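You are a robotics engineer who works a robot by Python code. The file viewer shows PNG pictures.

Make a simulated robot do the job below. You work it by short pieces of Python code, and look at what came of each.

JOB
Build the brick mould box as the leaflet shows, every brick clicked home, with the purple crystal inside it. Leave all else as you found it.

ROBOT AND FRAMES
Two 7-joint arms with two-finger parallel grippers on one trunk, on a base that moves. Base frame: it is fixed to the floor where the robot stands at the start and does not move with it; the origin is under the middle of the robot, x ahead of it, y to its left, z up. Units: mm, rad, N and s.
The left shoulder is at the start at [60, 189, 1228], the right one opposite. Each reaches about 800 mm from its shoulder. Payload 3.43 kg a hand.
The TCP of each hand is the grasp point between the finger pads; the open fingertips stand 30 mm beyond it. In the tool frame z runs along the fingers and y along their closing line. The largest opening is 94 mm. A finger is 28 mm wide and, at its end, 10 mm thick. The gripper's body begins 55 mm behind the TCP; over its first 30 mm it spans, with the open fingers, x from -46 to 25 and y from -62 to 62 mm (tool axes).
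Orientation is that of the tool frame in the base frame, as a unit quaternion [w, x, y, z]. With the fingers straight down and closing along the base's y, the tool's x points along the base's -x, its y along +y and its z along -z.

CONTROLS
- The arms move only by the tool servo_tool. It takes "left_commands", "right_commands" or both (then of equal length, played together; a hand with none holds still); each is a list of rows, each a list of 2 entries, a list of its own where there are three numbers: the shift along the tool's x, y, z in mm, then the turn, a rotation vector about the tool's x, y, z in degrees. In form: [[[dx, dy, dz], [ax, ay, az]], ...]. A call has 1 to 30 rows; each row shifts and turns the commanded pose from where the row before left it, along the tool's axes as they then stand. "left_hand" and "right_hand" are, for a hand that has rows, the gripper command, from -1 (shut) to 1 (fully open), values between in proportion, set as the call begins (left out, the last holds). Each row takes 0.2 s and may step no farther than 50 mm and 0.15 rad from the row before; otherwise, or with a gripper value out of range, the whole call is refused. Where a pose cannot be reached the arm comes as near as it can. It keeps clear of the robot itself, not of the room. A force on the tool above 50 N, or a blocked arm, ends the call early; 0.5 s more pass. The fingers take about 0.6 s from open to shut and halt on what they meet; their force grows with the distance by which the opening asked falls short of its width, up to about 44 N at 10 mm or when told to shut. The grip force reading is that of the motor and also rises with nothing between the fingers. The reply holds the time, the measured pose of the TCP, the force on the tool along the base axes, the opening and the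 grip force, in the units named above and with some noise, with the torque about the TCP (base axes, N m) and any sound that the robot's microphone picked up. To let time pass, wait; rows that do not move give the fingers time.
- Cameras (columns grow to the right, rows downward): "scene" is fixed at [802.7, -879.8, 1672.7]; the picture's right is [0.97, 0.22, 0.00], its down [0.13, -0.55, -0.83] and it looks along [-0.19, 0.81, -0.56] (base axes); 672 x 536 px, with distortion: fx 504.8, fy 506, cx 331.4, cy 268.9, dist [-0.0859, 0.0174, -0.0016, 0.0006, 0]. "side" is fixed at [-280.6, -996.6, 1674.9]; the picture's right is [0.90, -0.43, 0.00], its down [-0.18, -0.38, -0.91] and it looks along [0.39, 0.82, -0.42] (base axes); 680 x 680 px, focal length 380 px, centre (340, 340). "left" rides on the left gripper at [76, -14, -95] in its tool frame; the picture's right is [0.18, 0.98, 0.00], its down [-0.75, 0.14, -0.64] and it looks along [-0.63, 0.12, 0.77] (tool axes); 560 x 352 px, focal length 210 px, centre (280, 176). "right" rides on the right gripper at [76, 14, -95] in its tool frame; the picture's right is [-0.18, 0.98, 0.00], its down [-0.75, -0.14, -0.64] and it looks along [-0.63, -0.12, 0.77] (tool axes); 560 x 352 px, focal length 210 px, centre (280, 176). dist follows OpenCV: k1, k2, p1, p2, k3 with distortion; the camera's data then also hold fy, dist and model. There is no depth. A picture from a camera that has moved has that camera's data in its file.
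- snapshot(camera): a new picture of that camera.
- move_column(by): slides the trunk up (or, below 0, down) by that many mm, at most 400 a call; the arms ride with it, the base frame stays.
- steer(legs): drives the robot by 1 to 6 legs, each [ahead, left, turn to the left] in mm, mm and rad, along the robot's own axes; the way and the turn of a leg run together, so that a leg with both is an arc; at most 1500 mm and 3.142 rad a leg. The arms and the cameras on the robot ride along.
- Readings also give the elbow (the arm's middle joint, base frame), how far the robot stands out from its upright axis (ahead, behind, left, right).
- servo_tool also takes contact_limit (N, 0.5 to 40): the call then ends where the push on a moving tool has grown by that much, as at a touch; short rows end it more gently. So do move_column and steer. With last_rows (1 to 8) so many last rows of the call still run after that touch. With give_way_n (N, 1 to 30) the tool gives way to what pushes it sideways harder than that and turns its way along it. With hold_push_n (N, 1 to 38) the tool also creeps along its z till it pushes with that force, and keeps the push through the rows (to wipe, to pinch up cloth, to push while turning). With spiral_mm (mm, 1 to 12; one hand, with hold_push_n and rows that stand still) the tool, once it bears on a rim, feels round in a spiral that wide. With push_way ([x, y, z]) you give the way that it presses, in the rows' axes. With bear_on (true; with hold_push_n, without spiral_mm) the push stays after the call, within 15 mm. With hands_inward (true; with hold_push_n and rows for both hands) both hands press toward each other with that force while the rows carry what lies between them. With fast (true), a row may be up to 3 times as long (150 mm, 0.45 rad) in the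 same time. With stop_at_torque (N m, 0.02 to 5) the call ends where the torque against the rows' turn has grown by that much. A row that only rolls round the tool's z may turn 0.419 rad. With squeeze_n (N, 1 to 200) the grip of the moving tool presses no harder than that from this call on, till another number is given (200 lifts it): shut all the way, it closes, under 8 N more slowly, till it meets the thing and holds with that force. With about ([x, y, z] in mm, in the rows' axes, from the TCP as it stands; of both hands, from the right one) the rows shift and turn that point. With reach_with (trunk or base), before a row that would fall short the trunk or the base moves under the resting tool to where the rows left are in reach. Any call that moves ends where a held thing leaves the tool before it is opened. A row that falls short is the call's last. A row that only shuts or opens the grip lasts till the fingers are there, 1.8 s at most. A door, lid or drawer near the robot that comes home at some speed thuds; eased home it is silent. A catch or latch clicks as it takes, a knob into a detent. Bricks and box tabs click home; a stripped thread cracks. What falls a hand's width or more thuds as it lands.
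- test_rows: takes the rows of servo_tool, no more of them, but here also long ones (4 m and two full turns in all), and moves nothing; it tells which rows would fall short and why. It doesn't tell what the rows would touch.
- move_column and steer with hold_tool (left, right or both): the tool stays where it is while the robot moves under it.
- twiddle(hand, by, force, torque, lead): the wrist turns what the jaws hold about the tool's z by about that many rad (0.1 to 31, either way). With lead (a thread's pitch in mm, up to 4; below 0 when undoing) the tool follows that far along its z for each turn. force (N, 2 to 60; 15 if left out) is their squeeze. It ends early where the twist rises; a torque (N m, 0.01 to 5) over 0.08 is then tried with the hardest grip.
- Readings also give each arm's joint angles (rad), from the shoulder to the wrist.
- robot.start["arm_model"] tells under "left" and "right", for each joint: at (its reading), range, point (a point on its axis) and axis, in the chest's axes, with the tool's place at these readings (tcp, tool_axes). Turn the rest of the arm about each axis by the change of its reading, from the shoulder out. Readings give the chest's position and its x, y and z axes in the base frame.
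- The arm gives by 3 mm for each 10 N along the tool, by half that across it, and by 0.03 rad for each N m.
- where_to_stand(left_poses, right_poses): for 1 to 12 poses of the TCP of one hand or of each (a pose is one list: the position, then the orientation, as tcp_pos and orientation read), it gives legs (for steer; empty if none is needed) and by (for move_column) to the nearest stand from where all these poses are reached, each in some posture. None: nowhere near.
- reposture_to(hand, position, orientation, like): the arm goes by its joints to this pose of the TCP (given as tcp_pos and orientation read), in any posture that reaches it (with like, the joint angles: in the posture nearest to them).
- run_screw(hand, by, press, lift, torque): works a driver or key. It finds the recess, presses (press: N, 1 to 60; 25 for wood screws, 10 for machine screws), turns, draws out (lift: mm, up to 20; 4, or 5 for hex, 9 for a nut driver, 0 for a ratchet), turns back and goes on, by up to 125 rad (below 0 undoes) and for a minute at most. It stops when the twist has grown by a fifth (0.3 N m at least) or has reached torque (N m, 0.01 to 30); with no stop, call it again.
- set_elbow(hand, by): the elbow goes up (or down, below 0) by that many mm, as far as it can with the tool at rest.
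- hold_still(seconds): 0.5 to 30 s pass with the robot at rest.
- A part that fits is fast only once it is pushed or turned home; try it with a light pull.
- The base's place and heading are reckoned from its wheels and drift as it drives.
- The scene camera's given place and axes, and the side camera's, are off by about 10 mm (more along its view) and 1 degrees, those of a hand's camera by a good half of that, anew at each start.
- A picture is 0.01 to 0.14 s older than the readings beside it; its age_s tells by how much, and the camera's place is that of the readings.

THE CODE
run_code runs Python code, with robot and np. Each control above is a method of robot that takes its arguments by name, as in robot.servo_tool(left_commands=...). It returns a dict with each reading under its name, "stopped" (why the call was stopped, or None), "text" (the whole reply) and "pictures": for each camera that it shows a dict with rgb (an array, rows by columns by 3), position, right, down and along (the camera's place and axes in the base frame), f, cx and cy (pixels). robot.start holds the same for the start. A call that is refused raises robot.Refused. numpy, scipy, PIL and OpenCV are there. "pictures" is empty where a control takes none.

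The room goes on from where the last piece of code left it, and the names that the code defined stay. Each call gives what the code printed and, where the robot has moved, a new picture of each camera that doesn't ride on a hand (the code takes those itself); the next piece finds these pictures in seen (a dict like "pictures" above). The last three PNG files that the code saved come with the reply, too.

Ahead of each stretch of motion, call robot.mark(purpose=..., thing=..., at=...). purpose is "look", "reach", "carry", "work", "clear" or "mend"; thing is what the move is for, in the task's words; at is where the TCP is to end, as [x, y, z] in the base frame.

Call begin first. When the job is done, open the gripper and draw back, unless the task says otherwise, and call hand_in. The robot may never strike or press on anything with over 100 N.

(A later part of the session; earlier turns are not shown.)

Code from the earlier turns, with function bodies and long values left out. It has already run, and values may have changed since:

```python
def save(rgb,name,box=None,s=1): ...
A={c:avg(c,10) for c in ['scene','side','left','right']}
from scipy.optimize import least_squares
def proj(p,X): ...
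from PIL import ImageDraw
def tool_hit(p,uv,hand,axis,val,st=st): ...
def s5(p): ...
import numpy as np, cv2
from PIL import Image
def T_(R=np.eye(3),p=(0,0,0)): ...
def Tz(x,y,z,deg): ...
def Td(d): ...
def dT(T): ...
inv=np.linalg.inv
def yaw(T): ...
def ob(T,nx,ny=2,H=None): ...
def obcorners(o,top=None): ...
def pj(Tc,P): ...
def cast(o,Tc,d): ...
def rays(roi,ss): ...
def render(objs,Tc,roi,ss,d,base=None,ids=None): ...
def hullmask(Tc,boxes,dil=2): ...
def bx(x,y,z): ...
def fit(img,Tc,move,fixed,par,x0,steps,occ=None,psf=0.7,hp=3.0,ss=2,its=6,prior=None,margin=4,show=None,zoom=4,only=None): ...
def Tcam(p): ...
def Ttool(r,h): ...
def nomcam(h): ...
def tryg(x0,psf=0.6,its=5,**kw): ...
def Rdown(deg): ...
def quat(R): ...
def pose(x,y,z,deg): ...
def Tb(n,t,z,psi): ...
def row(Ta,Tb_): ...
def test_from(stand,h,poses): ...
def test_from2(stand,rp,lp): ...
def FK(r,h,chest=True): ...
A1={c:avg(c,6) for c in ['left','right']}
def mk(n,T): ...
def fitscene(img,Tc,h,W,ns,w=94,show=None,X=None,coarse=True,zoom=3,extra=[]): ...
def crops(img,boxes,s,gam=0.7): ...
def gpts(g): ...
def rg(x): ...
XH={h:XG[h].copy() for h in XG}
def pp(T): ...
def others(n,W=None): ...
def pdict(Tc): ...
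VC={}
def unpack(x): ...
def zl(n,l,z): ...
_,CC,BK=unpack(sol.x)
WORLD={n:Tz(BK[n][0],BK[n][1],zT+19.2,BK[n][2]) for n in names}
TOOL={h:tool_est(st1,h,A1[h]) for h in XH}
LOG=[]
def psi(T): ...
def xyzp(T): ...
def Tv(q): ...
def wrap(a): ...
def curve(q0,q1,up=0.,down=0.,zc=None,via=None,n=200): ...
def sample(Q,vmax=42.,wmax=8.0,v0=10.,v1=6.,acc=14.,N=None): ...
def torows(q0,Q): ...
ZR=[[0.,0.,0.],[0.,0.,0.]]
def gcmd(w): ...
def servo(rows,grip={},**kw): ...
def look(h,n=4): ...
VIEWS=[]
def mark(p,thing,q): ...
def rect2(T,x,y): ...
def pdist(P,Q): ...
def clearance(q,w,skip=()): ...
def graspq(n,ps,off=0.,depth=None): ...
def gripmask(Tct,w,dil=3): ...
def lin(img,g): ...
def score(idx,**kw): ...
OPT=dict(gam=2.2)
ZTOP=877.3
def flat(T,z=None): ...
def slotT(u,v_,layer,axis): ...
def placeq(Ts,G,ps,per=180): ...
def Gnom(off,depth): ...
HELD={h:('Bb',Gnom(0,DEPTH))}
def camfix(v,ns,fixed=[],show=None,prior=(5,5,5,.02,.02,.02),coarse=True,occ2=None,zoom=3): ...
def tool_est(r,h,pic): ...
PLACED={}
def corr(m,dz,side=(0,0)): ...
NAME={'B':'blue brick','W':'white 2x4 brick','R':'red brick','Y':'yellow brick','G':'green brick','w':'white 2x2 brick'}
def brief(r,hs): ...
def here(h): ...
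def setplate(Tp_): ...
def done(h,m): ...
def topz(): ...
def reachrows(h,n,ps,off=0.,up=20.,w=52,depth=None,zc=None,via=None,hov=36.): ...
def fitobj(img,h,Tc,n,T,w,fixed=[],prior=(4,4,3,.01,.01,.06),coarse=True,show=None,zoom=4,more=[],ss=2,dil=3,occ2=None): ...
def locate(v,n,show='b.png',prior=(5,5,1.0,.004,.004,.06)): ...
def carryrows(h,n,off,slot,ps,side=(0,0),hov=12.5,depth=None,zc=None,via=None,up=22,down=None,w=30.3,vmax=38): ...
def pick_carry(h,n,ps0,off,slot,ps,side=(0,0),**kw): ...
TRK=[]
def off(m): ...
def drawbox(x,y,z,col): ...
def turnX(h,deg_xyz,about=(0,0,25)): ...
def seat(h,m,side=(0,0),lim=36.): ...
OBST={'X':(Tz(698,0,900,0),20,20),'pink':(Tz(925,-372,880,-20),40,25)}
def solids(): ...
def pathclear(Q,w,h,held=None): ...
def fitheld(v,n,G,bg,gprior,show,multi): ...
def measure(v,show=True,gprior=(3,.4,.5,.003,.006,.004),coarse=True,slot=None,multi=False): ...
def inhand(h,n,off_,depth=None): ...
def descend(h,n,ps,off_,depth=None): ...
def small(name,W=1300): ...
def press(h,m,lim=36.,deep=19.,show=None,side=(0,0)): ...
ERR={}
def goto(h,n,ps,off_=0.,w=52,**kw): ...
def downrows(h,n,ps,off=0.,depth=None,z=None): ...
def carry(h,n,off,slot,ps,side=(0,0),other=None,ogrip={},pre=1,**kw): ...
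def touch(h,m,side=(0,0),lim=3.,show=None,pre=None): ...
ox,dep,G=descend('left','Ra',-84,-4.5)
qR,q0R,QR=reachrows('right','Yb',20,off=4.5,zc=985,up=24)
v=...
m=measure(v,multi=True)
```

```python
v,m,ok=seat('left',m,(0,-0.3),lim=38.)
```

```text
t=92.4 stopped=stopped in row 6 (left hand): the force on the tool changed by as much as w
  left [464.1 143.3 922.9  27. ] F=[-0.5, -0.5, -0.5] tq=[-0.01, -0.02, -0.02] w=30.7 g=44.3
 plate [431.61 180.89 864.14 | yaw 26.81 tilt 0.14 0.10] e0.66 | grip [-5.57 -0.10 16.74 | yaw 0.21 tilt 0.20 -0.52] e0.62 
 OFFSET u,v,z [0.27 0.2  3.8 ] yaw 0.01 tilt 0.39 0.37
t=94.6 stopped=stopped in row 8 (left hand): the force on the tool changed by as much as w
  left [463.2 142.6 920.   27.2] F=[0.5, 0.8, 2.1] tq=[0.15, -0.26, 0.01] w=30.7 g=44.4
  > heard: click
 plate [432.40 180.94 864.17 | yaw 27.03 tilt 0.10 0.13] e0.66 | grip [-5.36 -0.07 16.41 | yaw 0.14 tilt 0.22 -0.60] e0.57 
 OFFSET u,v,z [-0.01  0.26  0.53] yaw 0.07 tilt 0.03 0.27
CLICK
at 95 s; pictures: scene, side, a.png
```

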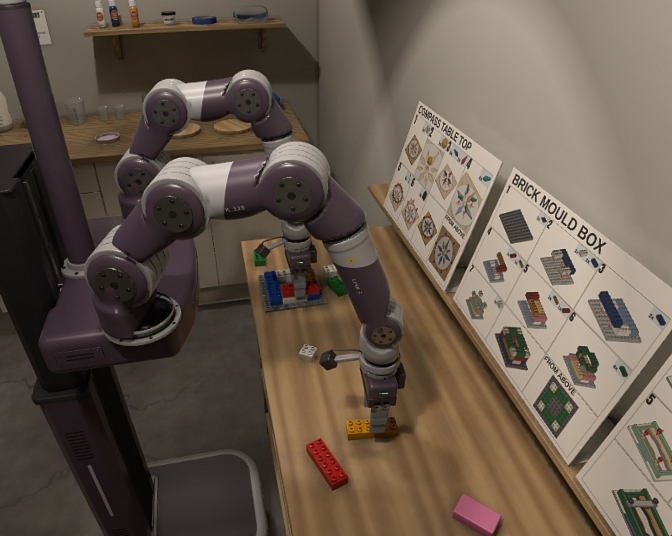

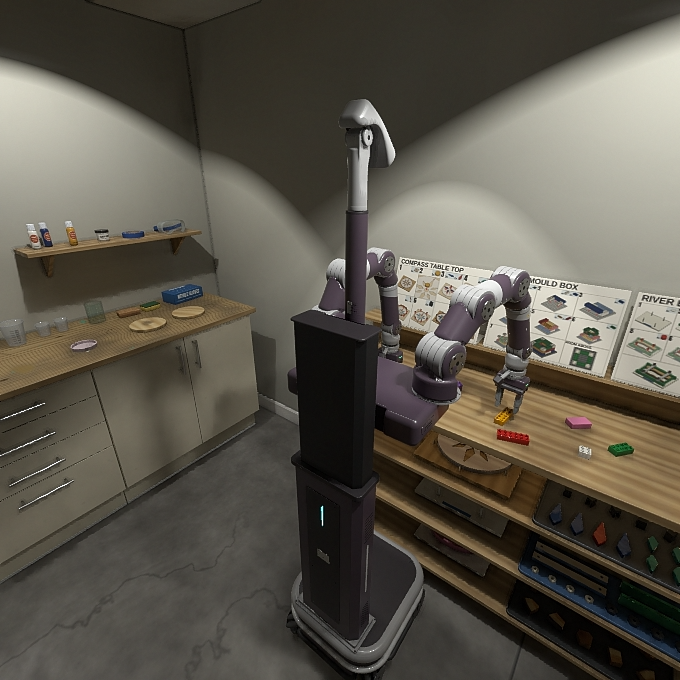

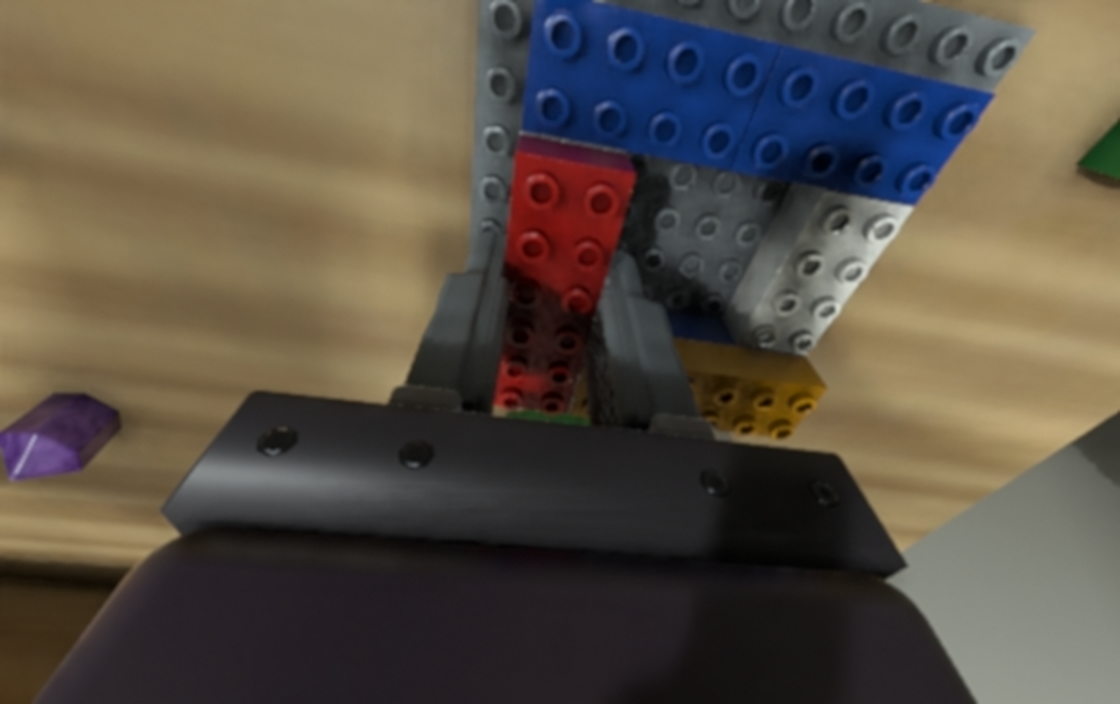

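```python
done('left',m); vRa=v
vR=look('right'); save(vR['img'],'a.png',None,2)
def purple(img):
    I=np.float32(img)+4; return np.clip((np.log((I[...,0]*I[...,2])**.5/I[...,1])+0.02)/0.14,0,1)*(I[...,2]>0.55*I[...,0])
def crys(x):
    cx,cy,a,R0,R1,h1,h2=x; an=np.radians(a+60*np.arange(6)); z0=ZTOP-19.2
    return np.vstack([np.c_[cx+R0*np.cos(an),cy+R0*np.sin(an),np.full(6,z0)],np.c_[cx+R1*np.cos(an),cy+R1*np.sin(an),np.full(6,z0+h1)],[cx,cy,z0+h2]])
def contour(img,p,c):
    uv=proj(p,[c])[0]; a=np.clip(np.int32(uv-45),0,None); sub=cv2.resize(np.float32(img[a[1]:a[1]+90,a[0]:a[0]+90]),None,fx=6,fy=6,interpolation=cv2.INTER_CUBIC)
    I=np.clip(sub,0,255)+4; s=(I[...,2]-I[...,1])/I.mean(-1); mk_=(s>-0.02)&(I[...,0]>I[...,1])
    cs,_=cv2.findContours(mk_.astype(np.uint8),cv2.RETR_EXTERNAL,cv2.CHAIN_APPROX_NONE); c_=max(cs,key=cv2.contourArea)
    return (cv2.convexHull(c_)[:,0]+.5)/6+a
CV=[(A1['left']['rgb'],pdict(VC[(1,'left')])),(A1['right']['rgb'],pdict(VC[(1,'right')])),(VIEWS[-4]['img'],pdict(VIEWS[-4]['Tc'])),(A['scene']['rgb'],CC['scene'])]
print(VIEWS[-4]['h'],xyzp(VIEWS[-4]['tool']))
dirs=np.stack([np.cos(np.linspace(0,2*np.pi,36,endpoint=False)),np.sin(np.linspace(0,2*np.pi,36,endpoint=False))],1)
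def fitcrys(CV,c0):
    sup=[(contour(im,p,c0)@dirs.T).max(0) for im,p in CV]
    def rr(x):
        r=[((proj(p,crys(x[:7]))+x[7+2*i:9+2*i])@dirs.T).max(0)-s for i,((im,p),s) in enumerate(zip(CV,sup))]
        return np.concatenate(r+[x[7:]*1.0])
    sols=[least_squares(rr,np.r_[c0[0],c0[1],a,16,16,26,40,np.zeros(2*len(CV))]) for a in (0,15,30,45)]
    s=min(sols,key=lambda s:s.cost); print(s.x.round(1),np.sqrt((s.fun**2).mean())); return s.x
xc=fitcrys(CV,[698,0,880])
ims=[]
for i,(im,p) in enumerate(CV):
    uv=proj(p,crys(xc[:7]))+xc[7+2*i:9+2*i]; a=np.clip(np.int32(uv.mean(0)-32),0,None); I=Image.fromarray(np.uint8(im)).crop((*a,*(a+64))).resize((384,384),Image.BICUBIC); d=ImageDraw.Draw(I); u=(uv-a)*6
    for k in range(6):
        for j,l in ((k,(k+1)%6),(k,k+6),(k+6,(k+1)%6+6),(k+6,12)): d.line([tuple(u[j]),tuple(u[l])],fill=(255,255,0))
    ims.append(np.array(I))
save(np.concatenate([np.concatenate(ims[:2],1),np.concatenate(ims[2:],1)]),'b.png')
```

```text
left [465.805 138.785 934.155  27.057]
[714.5  12.4  -9.4   7.2  33.2  25.2  49.9  -4.7 -10.6  -2.3  30.1 -10.2 -13.9  -6.    4.5] 11.164860837824424
at 95 s; pictures: a.png, b.png
```

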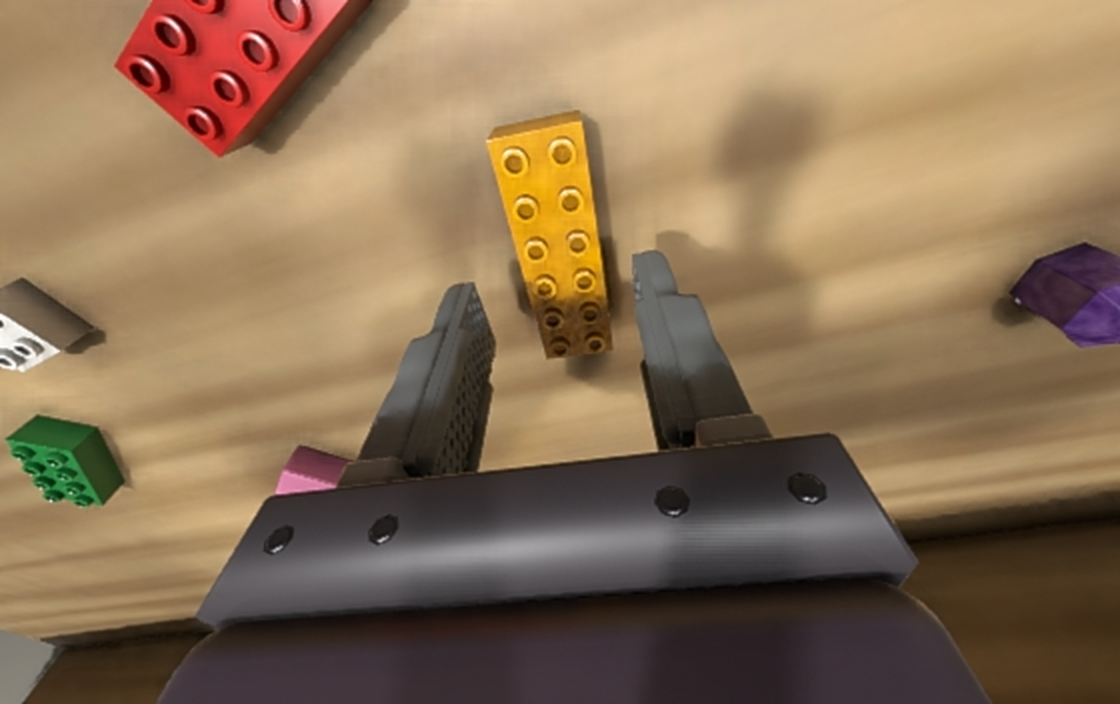

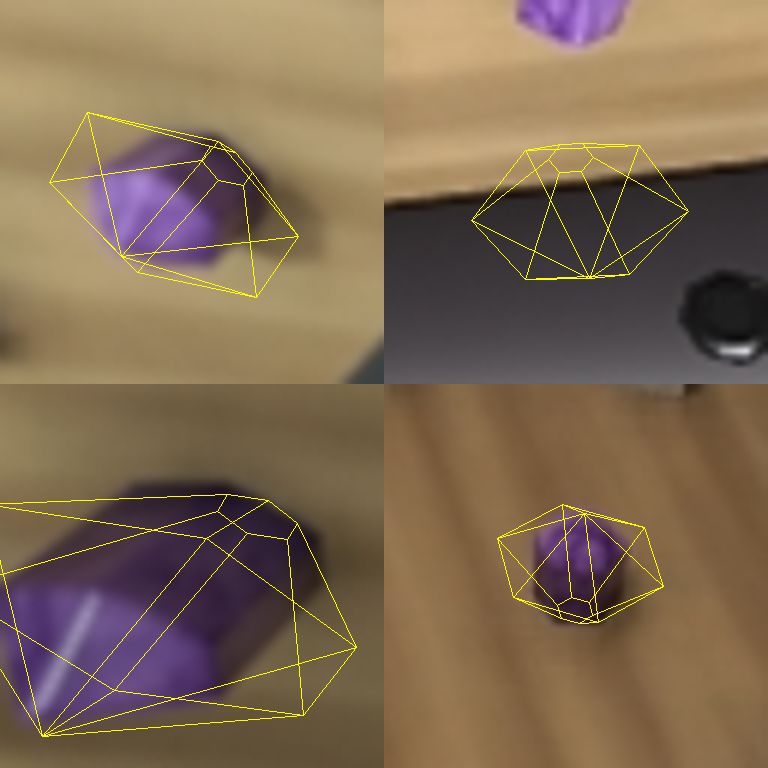

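```python
def contour(img,p,c,rad=45,occ=None):
    uv=proj(p,[c])[0]; a=np.clip(np.int32(uv-rad),0,None); sub=cv2.resize(np.float32(img[a[1]:a[1]+2*rad,a[0]:a[0]+2*rad]),None,fx=6,fy=6,interpolation=cv2.INTER_CUBIC)
    I=np.clip(sub,0,255)+4; s=(I[...,2]-I[...,1])/I.mean(-1); mk_=(s>-0.08)&(I[...,0]>I[...,1]*1.02)
    if occ is not None: mk_&=~(cv2.resize(np.uint8(occ[a[1]:a[1]+2*rad,a[0]:a[0]+2*rad]),None,fx=6,fy=6,interpolation=cv2.INTER_NEAREST)>0)
    cs,_=cv2.findContours(mk_.astype(np.uint8),cv2.RETR_EXTERNAL,cv2.CHAIN_APPROX_NONE); c_=max(cs,key=lambda c:cv2.pointPolygonTest(c,tuple(float(t) for t in (uv-a)*6),True))
    return (cv2.convexHull(c_)[:,0]+.5)/6+a
def drawcrys(CV,xc,name='b.png',rad=32):
    ims=[]
    for i,(im,p) in enumerate(CV):
        uv=proj(p,crys(xc[:7]))+xc[7+2*i:9+2*i]; a=np.clip(np.int32(uv.mean(0)-rad),0,None); I=Image.fromarray(np.uint8(255*(im/255)**.7)).crop((*a,*(a+2*rad))).resize((448,448),Image.BICUBIC); d=ImageDraw.Draw(I); u=(uv-a)*448/(2*rad)
        for k in range(6):
            for j,l in ((k,(k+1)%6),(k,k+6),(k+6,(k+1)%6+6),(k+6,12)): d.line([tuple(u[j]),tuple(u[l])],fill=(255,255,0))
        ims.append(np.array(I))
    if len(ims)%2: ims.append(ims[0]*0)
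    save(np.concatenate([np.concatenate(ims[i:i+2],1) for i in range(0,len(ims),2)]),name)
xc=fitcrys(CV,[698,0,880]); drawcrys(CV,xc)
```

```text
[701.4  -1.6   5.2  15.2  18.1  28.6  45.1  -0.1  -0.2   0.9   0.4  -0.9  -0.5   0.6  -0.9] 0.3229272822754259
at 95 s; pictures: b.png
```

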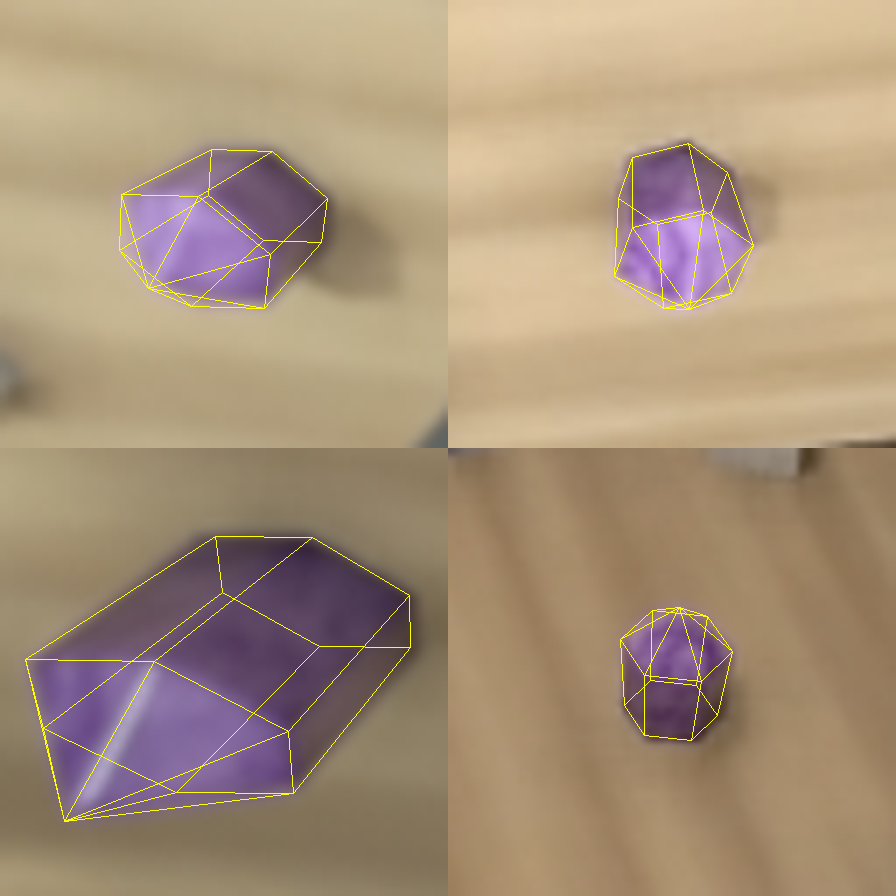

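```python
OBST['X']=(Tz(xc[0],xc[1],ZTOP-19.2+45-4.4,0),18,18)
for n in ['Rb','Gd']: locate(vR,n,show=None)
ox,dep,G=descend('right','Yb',20,4.5)
qL,q0L,QL=reachrows('left','Gb',-88,up=24); print(pathclear(QL,52,'left'))
v=carry('right','Yb',ox,(-48,-16,2,90),117,(-6,0),other={'left':[ZR]+torows(q0L,QL)},ogrip={'left':gcmd(52)},depth=dep,up=30,zc=980,vmax=44)
ERR['left']=here('left')-QL[-1]
m=measure(v,multi=True); small('b.png')
```

```text
Rb [654.80 -320.85 877.26 | yaw -45.34 tilt 0.00 0.00] -> [654.26 -318.55 876.80 | yaw -45.28 tilt -0.10 -0.01] e0.70 
   log [654.29 -318.66 876.63 | yaw -45.26 tilt -0.04 -0.11] e0.73
Gd [913.20 -502.35 877.30 | yaw -12.09 tilt 0.00 0.00] -> [916.23 -509.55 874.21 | yaw -11.06 tilt 0.01 -0.14] e0.78 
   log [918.89 -512.20 872.71 | yaw -11.05 tilt 0.03 -0.32] e0.81
Yb [719.43 -224.42 877.06 | yaw 19.82 tilt 0.00 0.00] -> [718.66 -221.98 877.01 | yaw 19.86 tilt 0.12 -0.06] e0.50 
   log [718.79 -221.97 876.56 | yaw 19.86 tilt -0.34 0.05] e0.49
 clear []
t=95.9 stopped=
  right [ 722.4 -220.3  894.5   19.9] F=[-1.0, 0.5, 0.7] tq=[0.02, 0.03, 0.0] w=52.3 g=0.1
 in hand [3.17 -1.32 18.12 | yaw -0.08 tilt -0.17 0.15] e0.50
Gb grasp [521.5 378.6 896.3 -87.7] clear [] 19 rows
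[30, 39, 10, 13, 15, 16, 17, 17, 17, 16, 16, 53, 39, 38, 35, 34, 99, 99, 99]
Yb place [395.5 147.7 921.  117. ] 18 rows; path clear [99, 99, 99, 99, 99, 99, 99, 50, 51, 52, 99, 65, 25, 23, 21, 19, 11, 8]
t=101.4 stopped=
  right [390.1 144.  932.  116.9] F=[0.0, 0.2, 0.4] tq=[-0.02, 0.03, -0.02] w=30.8 g=44.0
  left [522.3 379.1 930.1 -87.6] F=[0.1, 0.2, -0.6] tq=[0.0, 0.03, -0.02] w=51.4 g=0.0
  err [ 0.1  0.4 -1.7 -0.2]
    try 0 [3.41 -0.06 18.01 | yaw -0.75 tilt -0.13 0.02] 0.49 0.61
    try -2.5 [5.13 -0.24 18.33 | yaw -0.86 tilt -0.96 -0.04] 0.24 0.27
    try 2.5 [2.39 0.23 16.14 | yaw -0.74 tilt -0.70 -0.22] 0.31 0.37
 plate [429.09 180.96 864.53 | yaw 27.34 tilt -0.09 -0.15] e0.66 | grip [3.41 -0.06 18.01 | yaw -0.75 tilt -0.13 0.02] e0.49 
 OFFSET u,v,z [-2.6  -1.3  10.95] yaw 0.24 tilt -0.21 -0.17
at 101 s; pictures: scene, side, c.png, a.png, b.png
```

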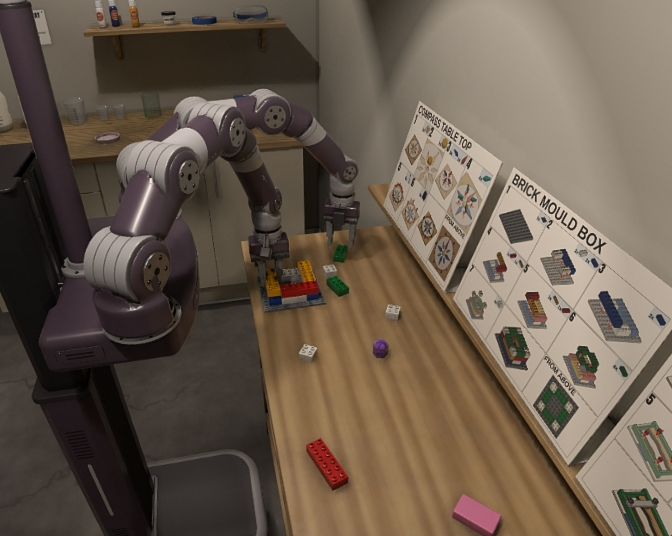

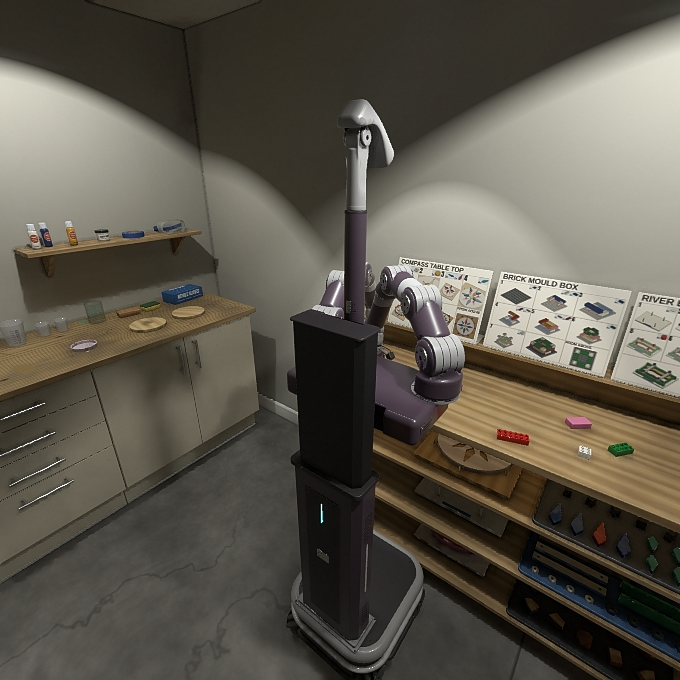

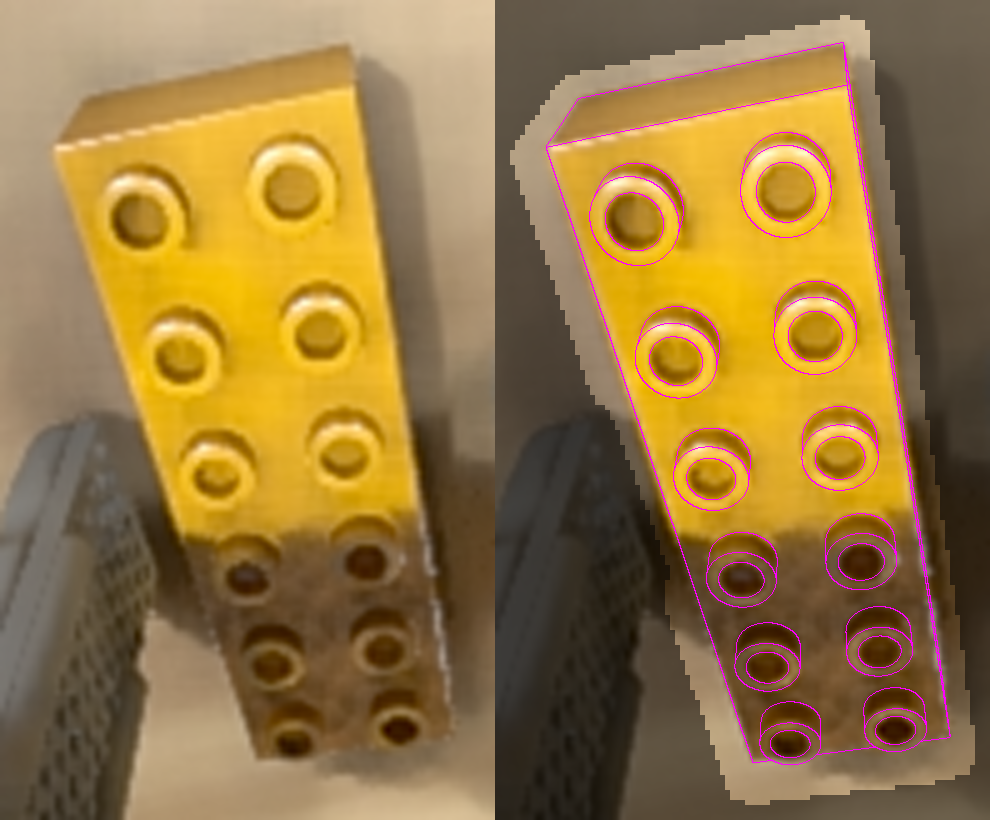

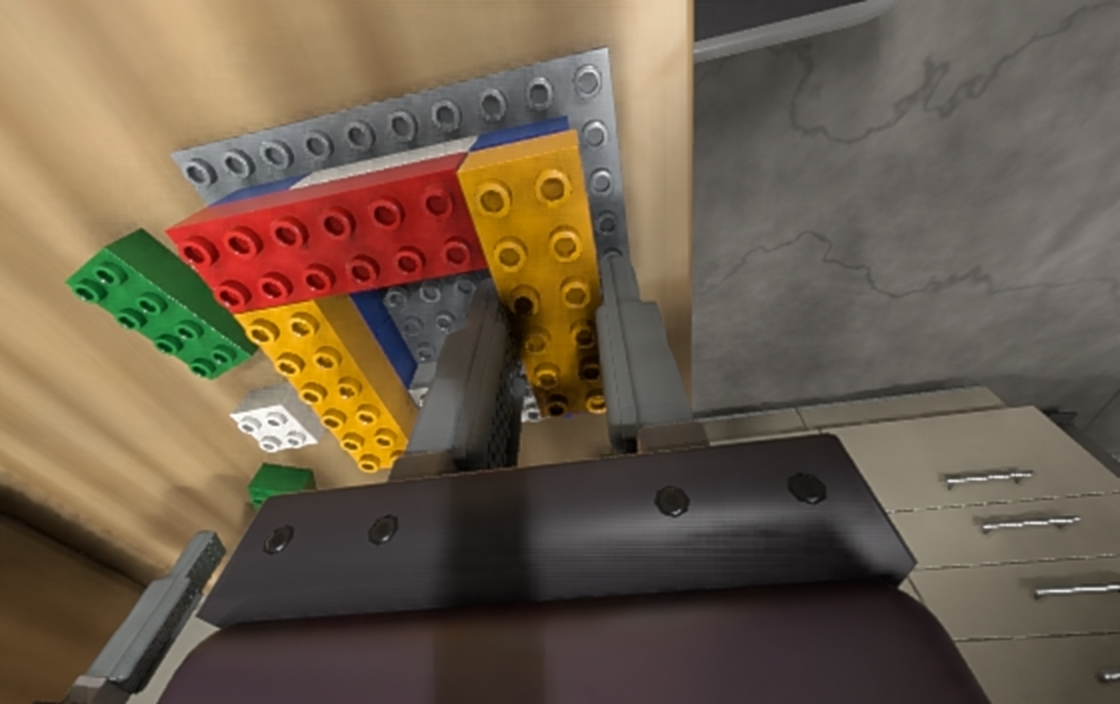

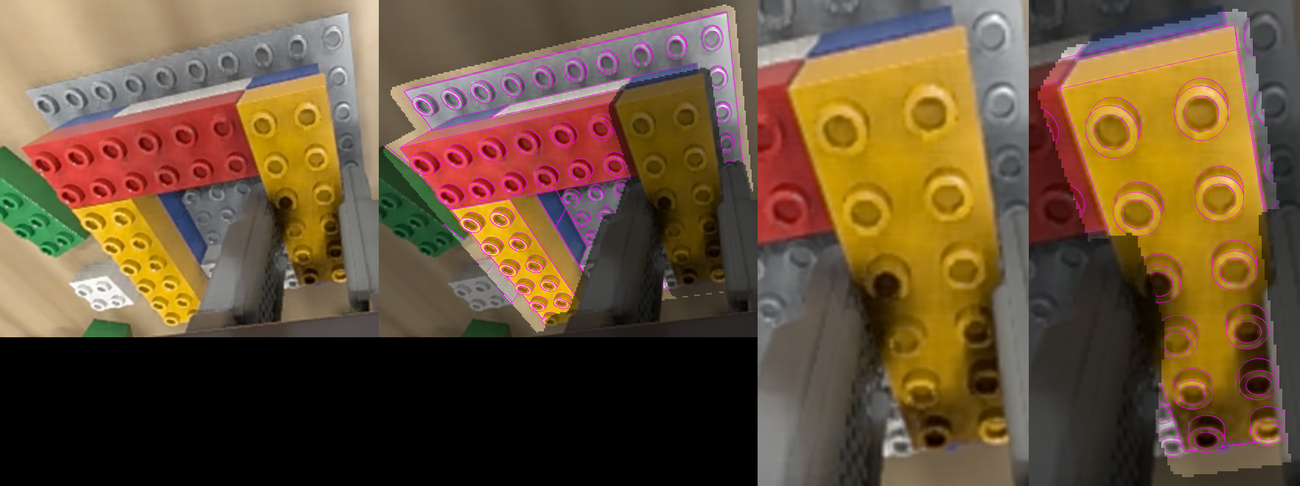

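```python
v,m,ok=seat('right',m,(-0.2,0),lim=38.)
```

```text
t=103.2 stopped=stopped in row 7 (right hand): the force on the tool changed by as much as 
  right [394.2 148.4 923.9 116.9] F=[0.1, 1.5, 0.1] tq=[0.0, 0.08, -0.01] w=30.8 g=44.4
 plate [430.33 181.29 864.45 | yaw 27.48 tilt -0.08 -0.22] e0.68 | grip [3.39 -0.07 18.06 | yaw -0.73 tilt -0.19 0.05] e0.52 
 OFFSET u,v,z [0.21 0.07 3.36] yaw 0.07 tilt -0.27 -0.22
t=105.5 stopped=stopped in row 9 (right hand): the force on the tool changed by as much as 
  right [393.3 150.2 920.  116.9] F=[0.7, 1.3, 1.4] tq=[-0.06, -0.06, 0.03] w=30.8 g=43.8
  > heard: click
 plate [430.12 182.44 864.29 | yaw 27.45 tilt -0.06 -0.26] e0.69 | grip [3.42 -0.05 18.05 | yaw -0.67 tilt -0.18 0.07] e0.51 
 OFFSET u,v,z [ 0.24  0.06 -0.12] yaw 0.07 tilt -0.29 -0.23
CLICK
at 106 s; pictures: scene, side, a.png
```

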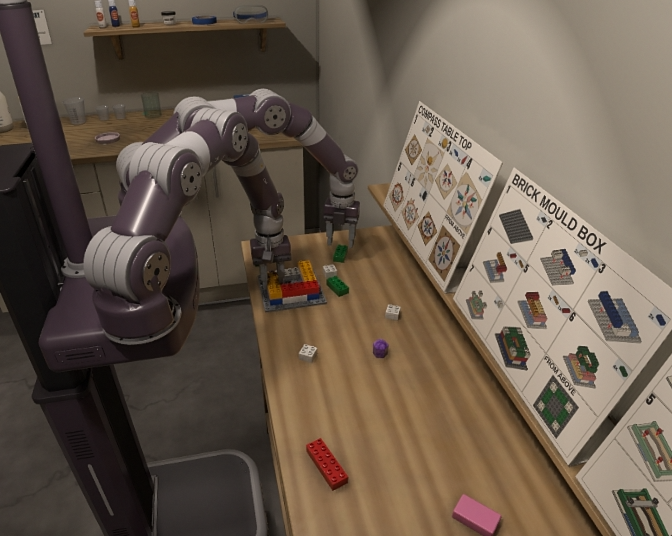

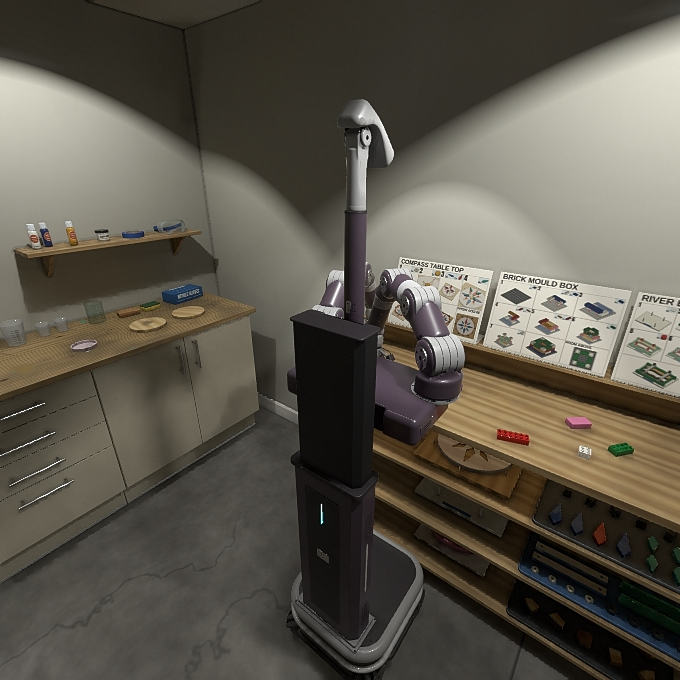

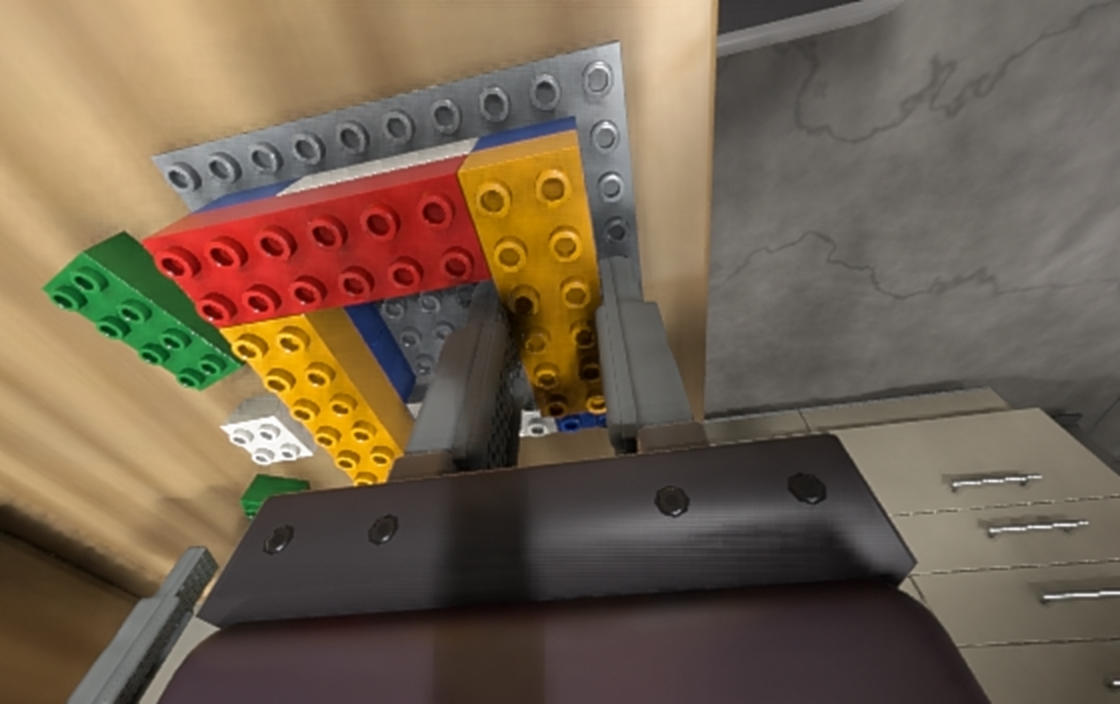

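```python
done('right',m)
goto('right','Rb',135,9.,up=28,zc=975)
ox,dep,G=descend('right','Rb',135,9.)
v=carry('right','Rb',ox,(-16,48,2,0),27,(-6,6),depth=dep,up=30,zc=985,vmax=46)
m=measure(v,multi=True); small('b.png')
```

```text
Rb grasp [ 647.9 -312.2  895.8  134.7] clear [] 17 rows
[32, 42, 18, 24, 99, 99, 99, 55, 54, 99, 99, 99, 99, 39, 99, 99, 99]
t=110.3 stopped=
  right [ 647.3 -315.9  932.   134.4] F=[-0.8, 0.7, -0.1] tq=[-0.02, -0.02, 0.01] w=51.5 g=0.0
 err [-0.6 -3.8  1.1 -0.3]
Rb [654.26 -318.55 876.80 | yaw -45.28 tilt 0.00 0.00] -> [652.62 -319.41 876.56 | yaw -45.40 tilt -0.02 0.02] e0.42 
   log [652.57 -319.40 876.46 | yaw -45.36 tilt 0.15 -0.14] e0.53
 clear []
t=111.6 stopped=
  right [ 645.4 -312.2  896.4  134.4] F=[0.0, 0.4, -0.2] tq=[0.03, 0.01, 0.0] w=51.5 g=0.0
 in hand [8.28 -1.28 19.47 | yaw -0.21 tilt 0.08 -0.14] e0.52
Rb place [401.1 221.5 922.4  27.4] 20 rows; path clear [99, 99, 99, 99, 99, 99, 99, 99, 52, 54, 63, 99, 68, 28, 26, 23, 19, 11, 11, 8]
t=117.1 stopped=
  right [388.9 221.4 931.7  27.9] F=[0.2, 0.5, 0.2] tq=[0.03, 0.02, -0.02] w=30.3 g=44.0
  err [-4.5 -1.9 -2.6  0.5]
    try 0 [8.59 0.09 19.57 | yaw -0.36 tilt 0.17 0.00] 0.48 0.42
    try -2.5 [11.42 0.24 18.78 | yaw -0.56 tilt -0.32 -0.07] 0.20 0.22
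    try 2.5 [7.54 0.27 17.83 | yaw -0.59 tilt -0.43 -0.21] 0.31 0.28
 plate [436.40 182.82 864.20 | yaw 27.83 tilt -0.25 0.09] e0.13 | grip [8.59 0.09 19.57 | yaw -0.36 tilt 0.17 0.00] e0.48 
 OFFSET u,v,z [-16.31   9.08  10.09] yaw 0.46 tilt 0.25 -0.35
at 117 s; pictures: scene, side, c.png, a.png, b.png
```

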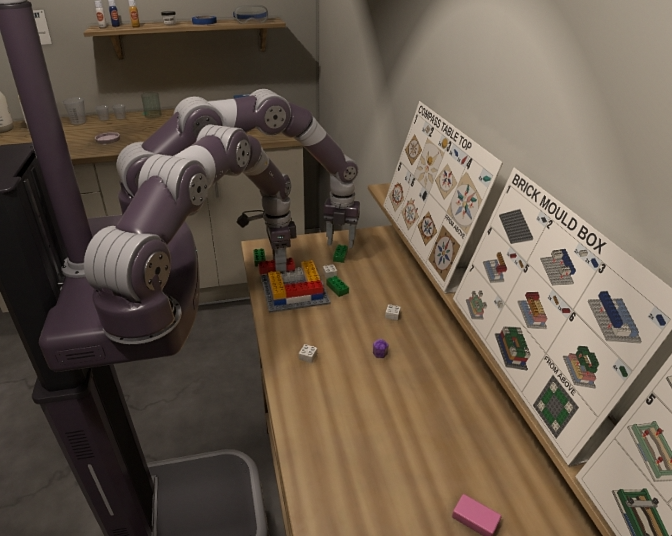

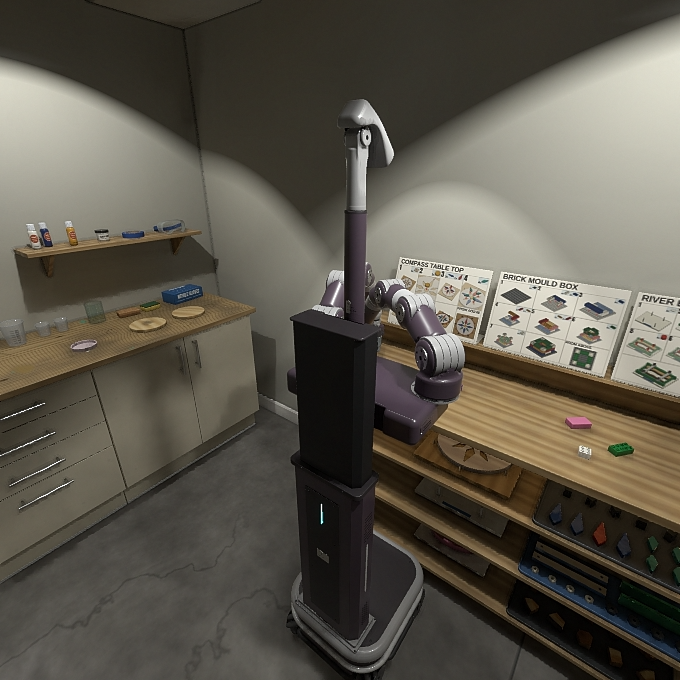

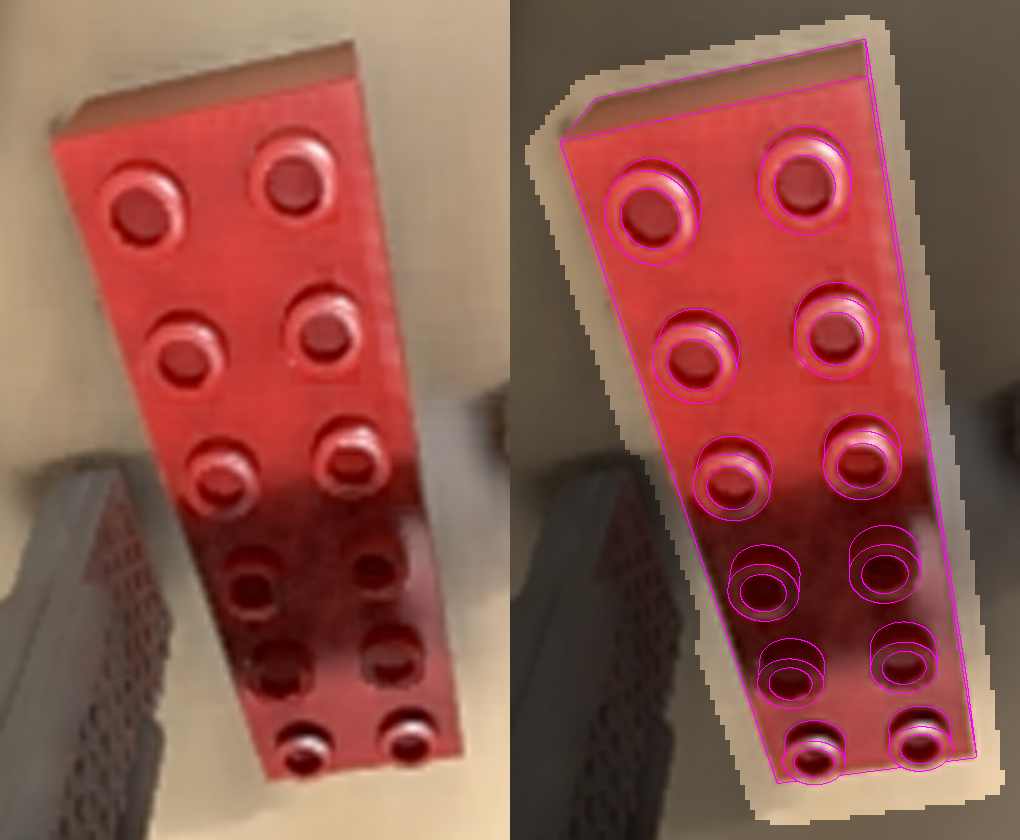

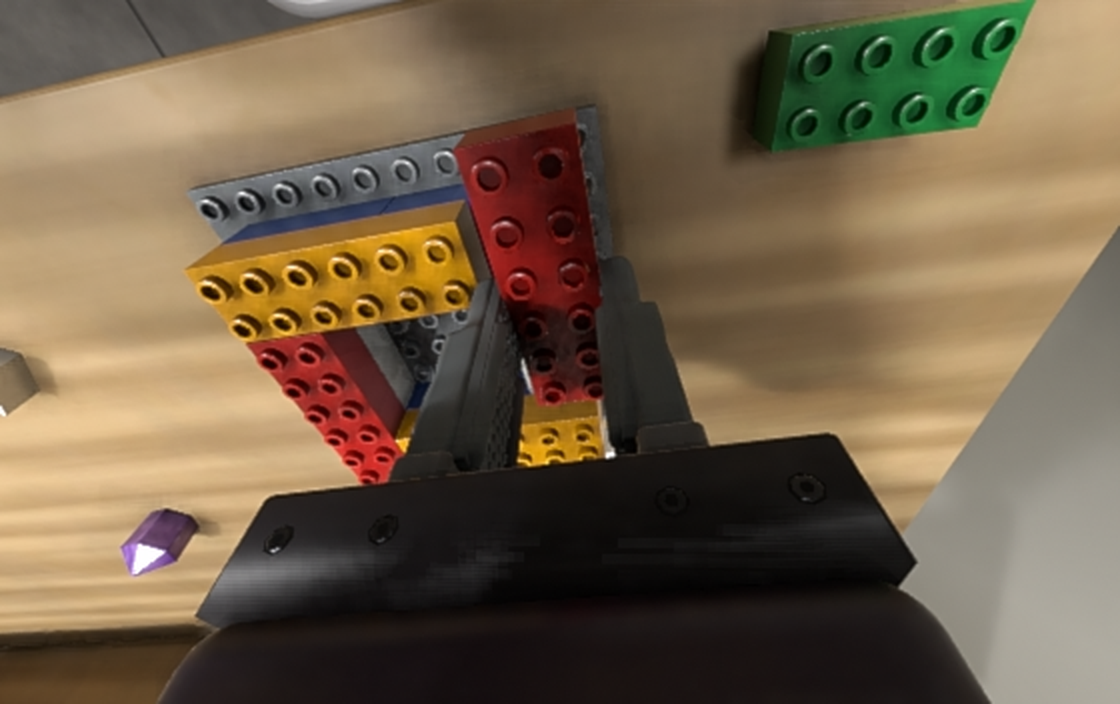

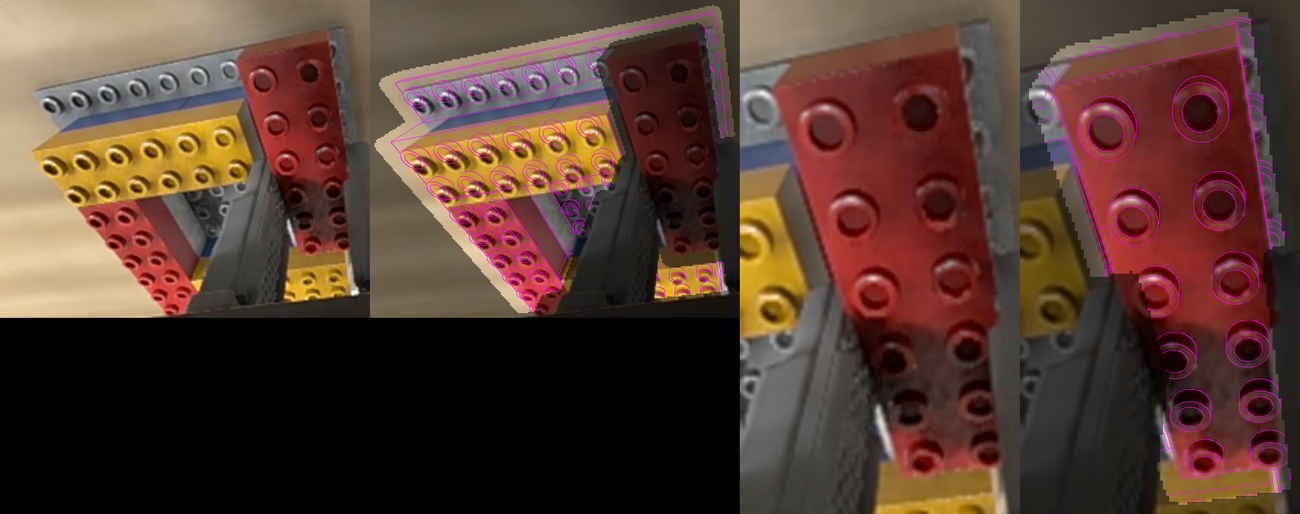

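```python
Pold=WORLD['P'].copy()
def findplate(v,rng=(-20,-10,0,10,20),skip=None):
    h=v['h']; occ=hullmask(v['Tc'],[obcorners(mk(HELD[h][0],v['tool']@HELD[h][1]))],3) if h in HELD else None
    occ=gripmask(XH[h],v['w'],3)|(occ if occ is not None else False); I=np.float32(v['img']); ch=cv2.GaussianBlur(np.clip(128+120*np.log((I+6)/(I+6).mean(-1,keepdims=True)),0,255).astype(np.float32),(0,0),2.5)
    g0=OPT['gam']; OPT['gam']=1.; out=[]
    for du in rng:
        for dv in (-8,0,8):
            T=WORLD['P']@Tz(du,dv,0,0)
            f=fit(ch,v['Tc'],None,[],lambda x:[mk('P',T@Tz(x[0],x[1],0,x[2]))]+[mk(k,T@Tz(x[0],x[1],0,x[2])@PLACED[k]) for k in PLACED],np.zeros(3),[.4,.4,.3],occ=occ,psf=2.6,hp=10,ss=1,its=5,margin=8)
            out.append((f['expl'],T@Tz(f['x'][0],f['x'][1],0,f['x'][2])))
    OPT['gam']=g0; out.sort(key=lambda a:-a[0]); print([(round(e,2),pp(T)) for e,T in out[:3]]); return out[0][1]
setplate(findplate(v,(0,7,14,21)))
m=measure(v); small('b.png'); print(pp(inv(Pold)@m['P']))
for k in range(-3,0): print(LOG[k][2]['text'].split('\n')[-3:],[x for x in LOG[k][2]['text'].split('\n') if 'heard' in x])
save(np.concatenate([VIEWS[-3]['img'],VIEWS[-2]['img']]),'a.png',None,1.5)
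```

```text
[(np.float64(0.96), '[440.86 185.58 864.50 | yaw 27.52 tilt 0.00 0.00]'), (np.float64(0.95), '[440.99 185.39 864.50 | yaw 27.46 tilt 0.00 0.00]'), (np.float64(0.87), '[439.40 185.14 864.50 | yaw 27.75 tilt 0.00 0.00]')]
 plate [441.06 184.76 863.54 | yaw 27.52 tilt 0.21 -0.03] e0.72 | grip [8.56 0.08 19.62 | yaw -0.32 tilt 0.12 -0.06] e0.56 
 OFFSET u,v,z [-21.86   9.29  10.53] yaw 0.73 tilt -0.25 -0.18
[10.78 -2.99 -0.96 | yaw 0.08 tilt 0.21 -0.03]
['stands out: [600.0, 247.0, 421.0, 456.0]', 'chest position: [187.6, -155.8, 1227.0]', 'chest axes: [[0.8886, 0.4588, -0.0021], [-0.4588, 0.8886, 0.0002], [0.0019, 0.0008, 1.0]]'] []
['stands out: [599.0, 247.0, 421.0, 453.0]', 'chest position: [187.6, -155.8, 1227.0]', 'chest axes: [[0.8886, 0.4588, -0.0021], [-0.4588, 0.8886, 0.0001], [0.0019, 0.0008, 1.0]]'] []
['stands out: [600.0, 247.0, 422.0, 278.0]', 'chest position: [187.7, -151.8, 1227.3]', 'chest axes: [[0.8885, 0.4588, -0.002], [-0.4588, 0.8885, -0.0018], [0.0009, 0.0025, 1.0]]'] []
at 117 s; pictures: b.png, a.png
```

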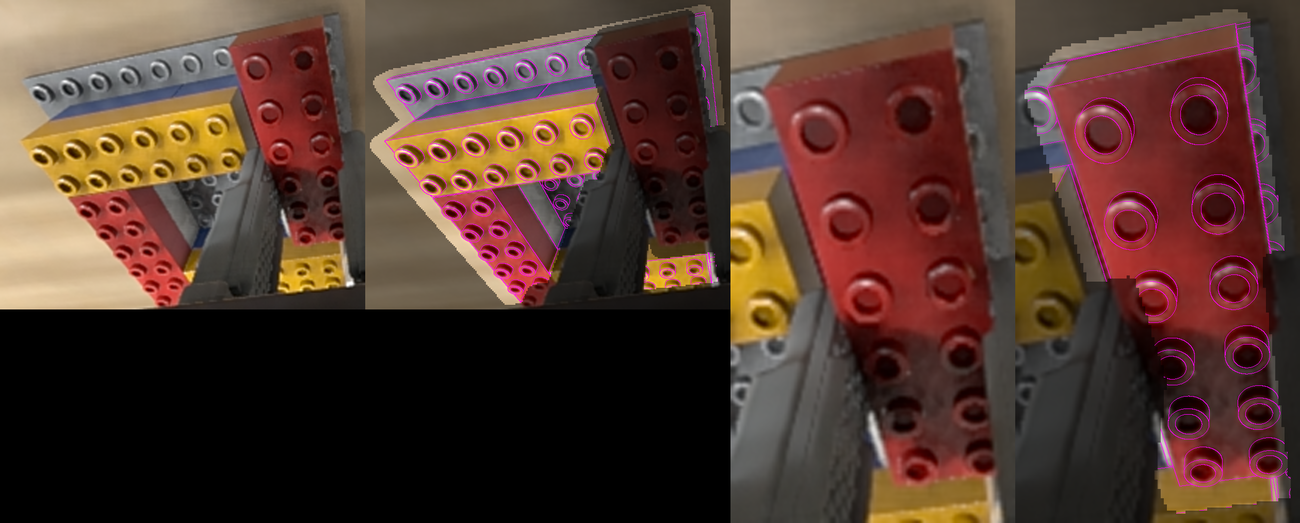

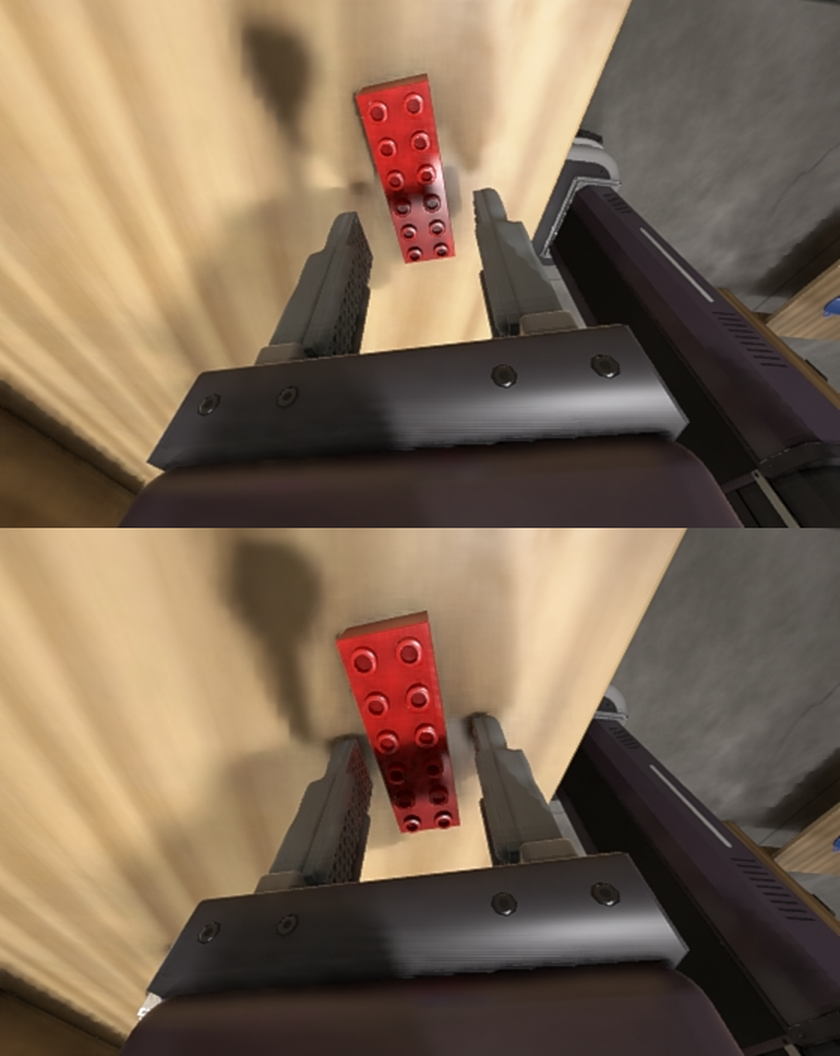

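```python
mark('carry',NAME['R'],corr(m,0)[1])
ERR['right']*=0.6
v,m=touch('right',m,(-0.5,0.5),pre=[(-16,9.5,11.3),(-9,8.5,11.3),(-4.5,5.5,10.5),(-2,2.5,9)],show=True); save(v['img'],'a.png',None,2)
```

```text
t=119.6 stopped=stopped in row 9 (right hand): the force on the tool changed by as much as 
  right [412.1 223.4 926.3  27.2] F=[0.0, 0.4, 0.2] tq=[0.02, -0.01, -0.02] w=30.3 g=43.7
 plate [441.32 184.99 864.34 | yaw 27.73 tilt 0.17 0.03] e0.69 | grip [8.48 0.07 19.83 | yaw -0.40 tilt 0.00 -0.25] e0.56 
 OFFSET u,v,z [-1.12  0.12  4.09] yaw -0.17 tilt -0.23 -0.13
at 120 s; pictures: scene, side, b.png, a.png
```

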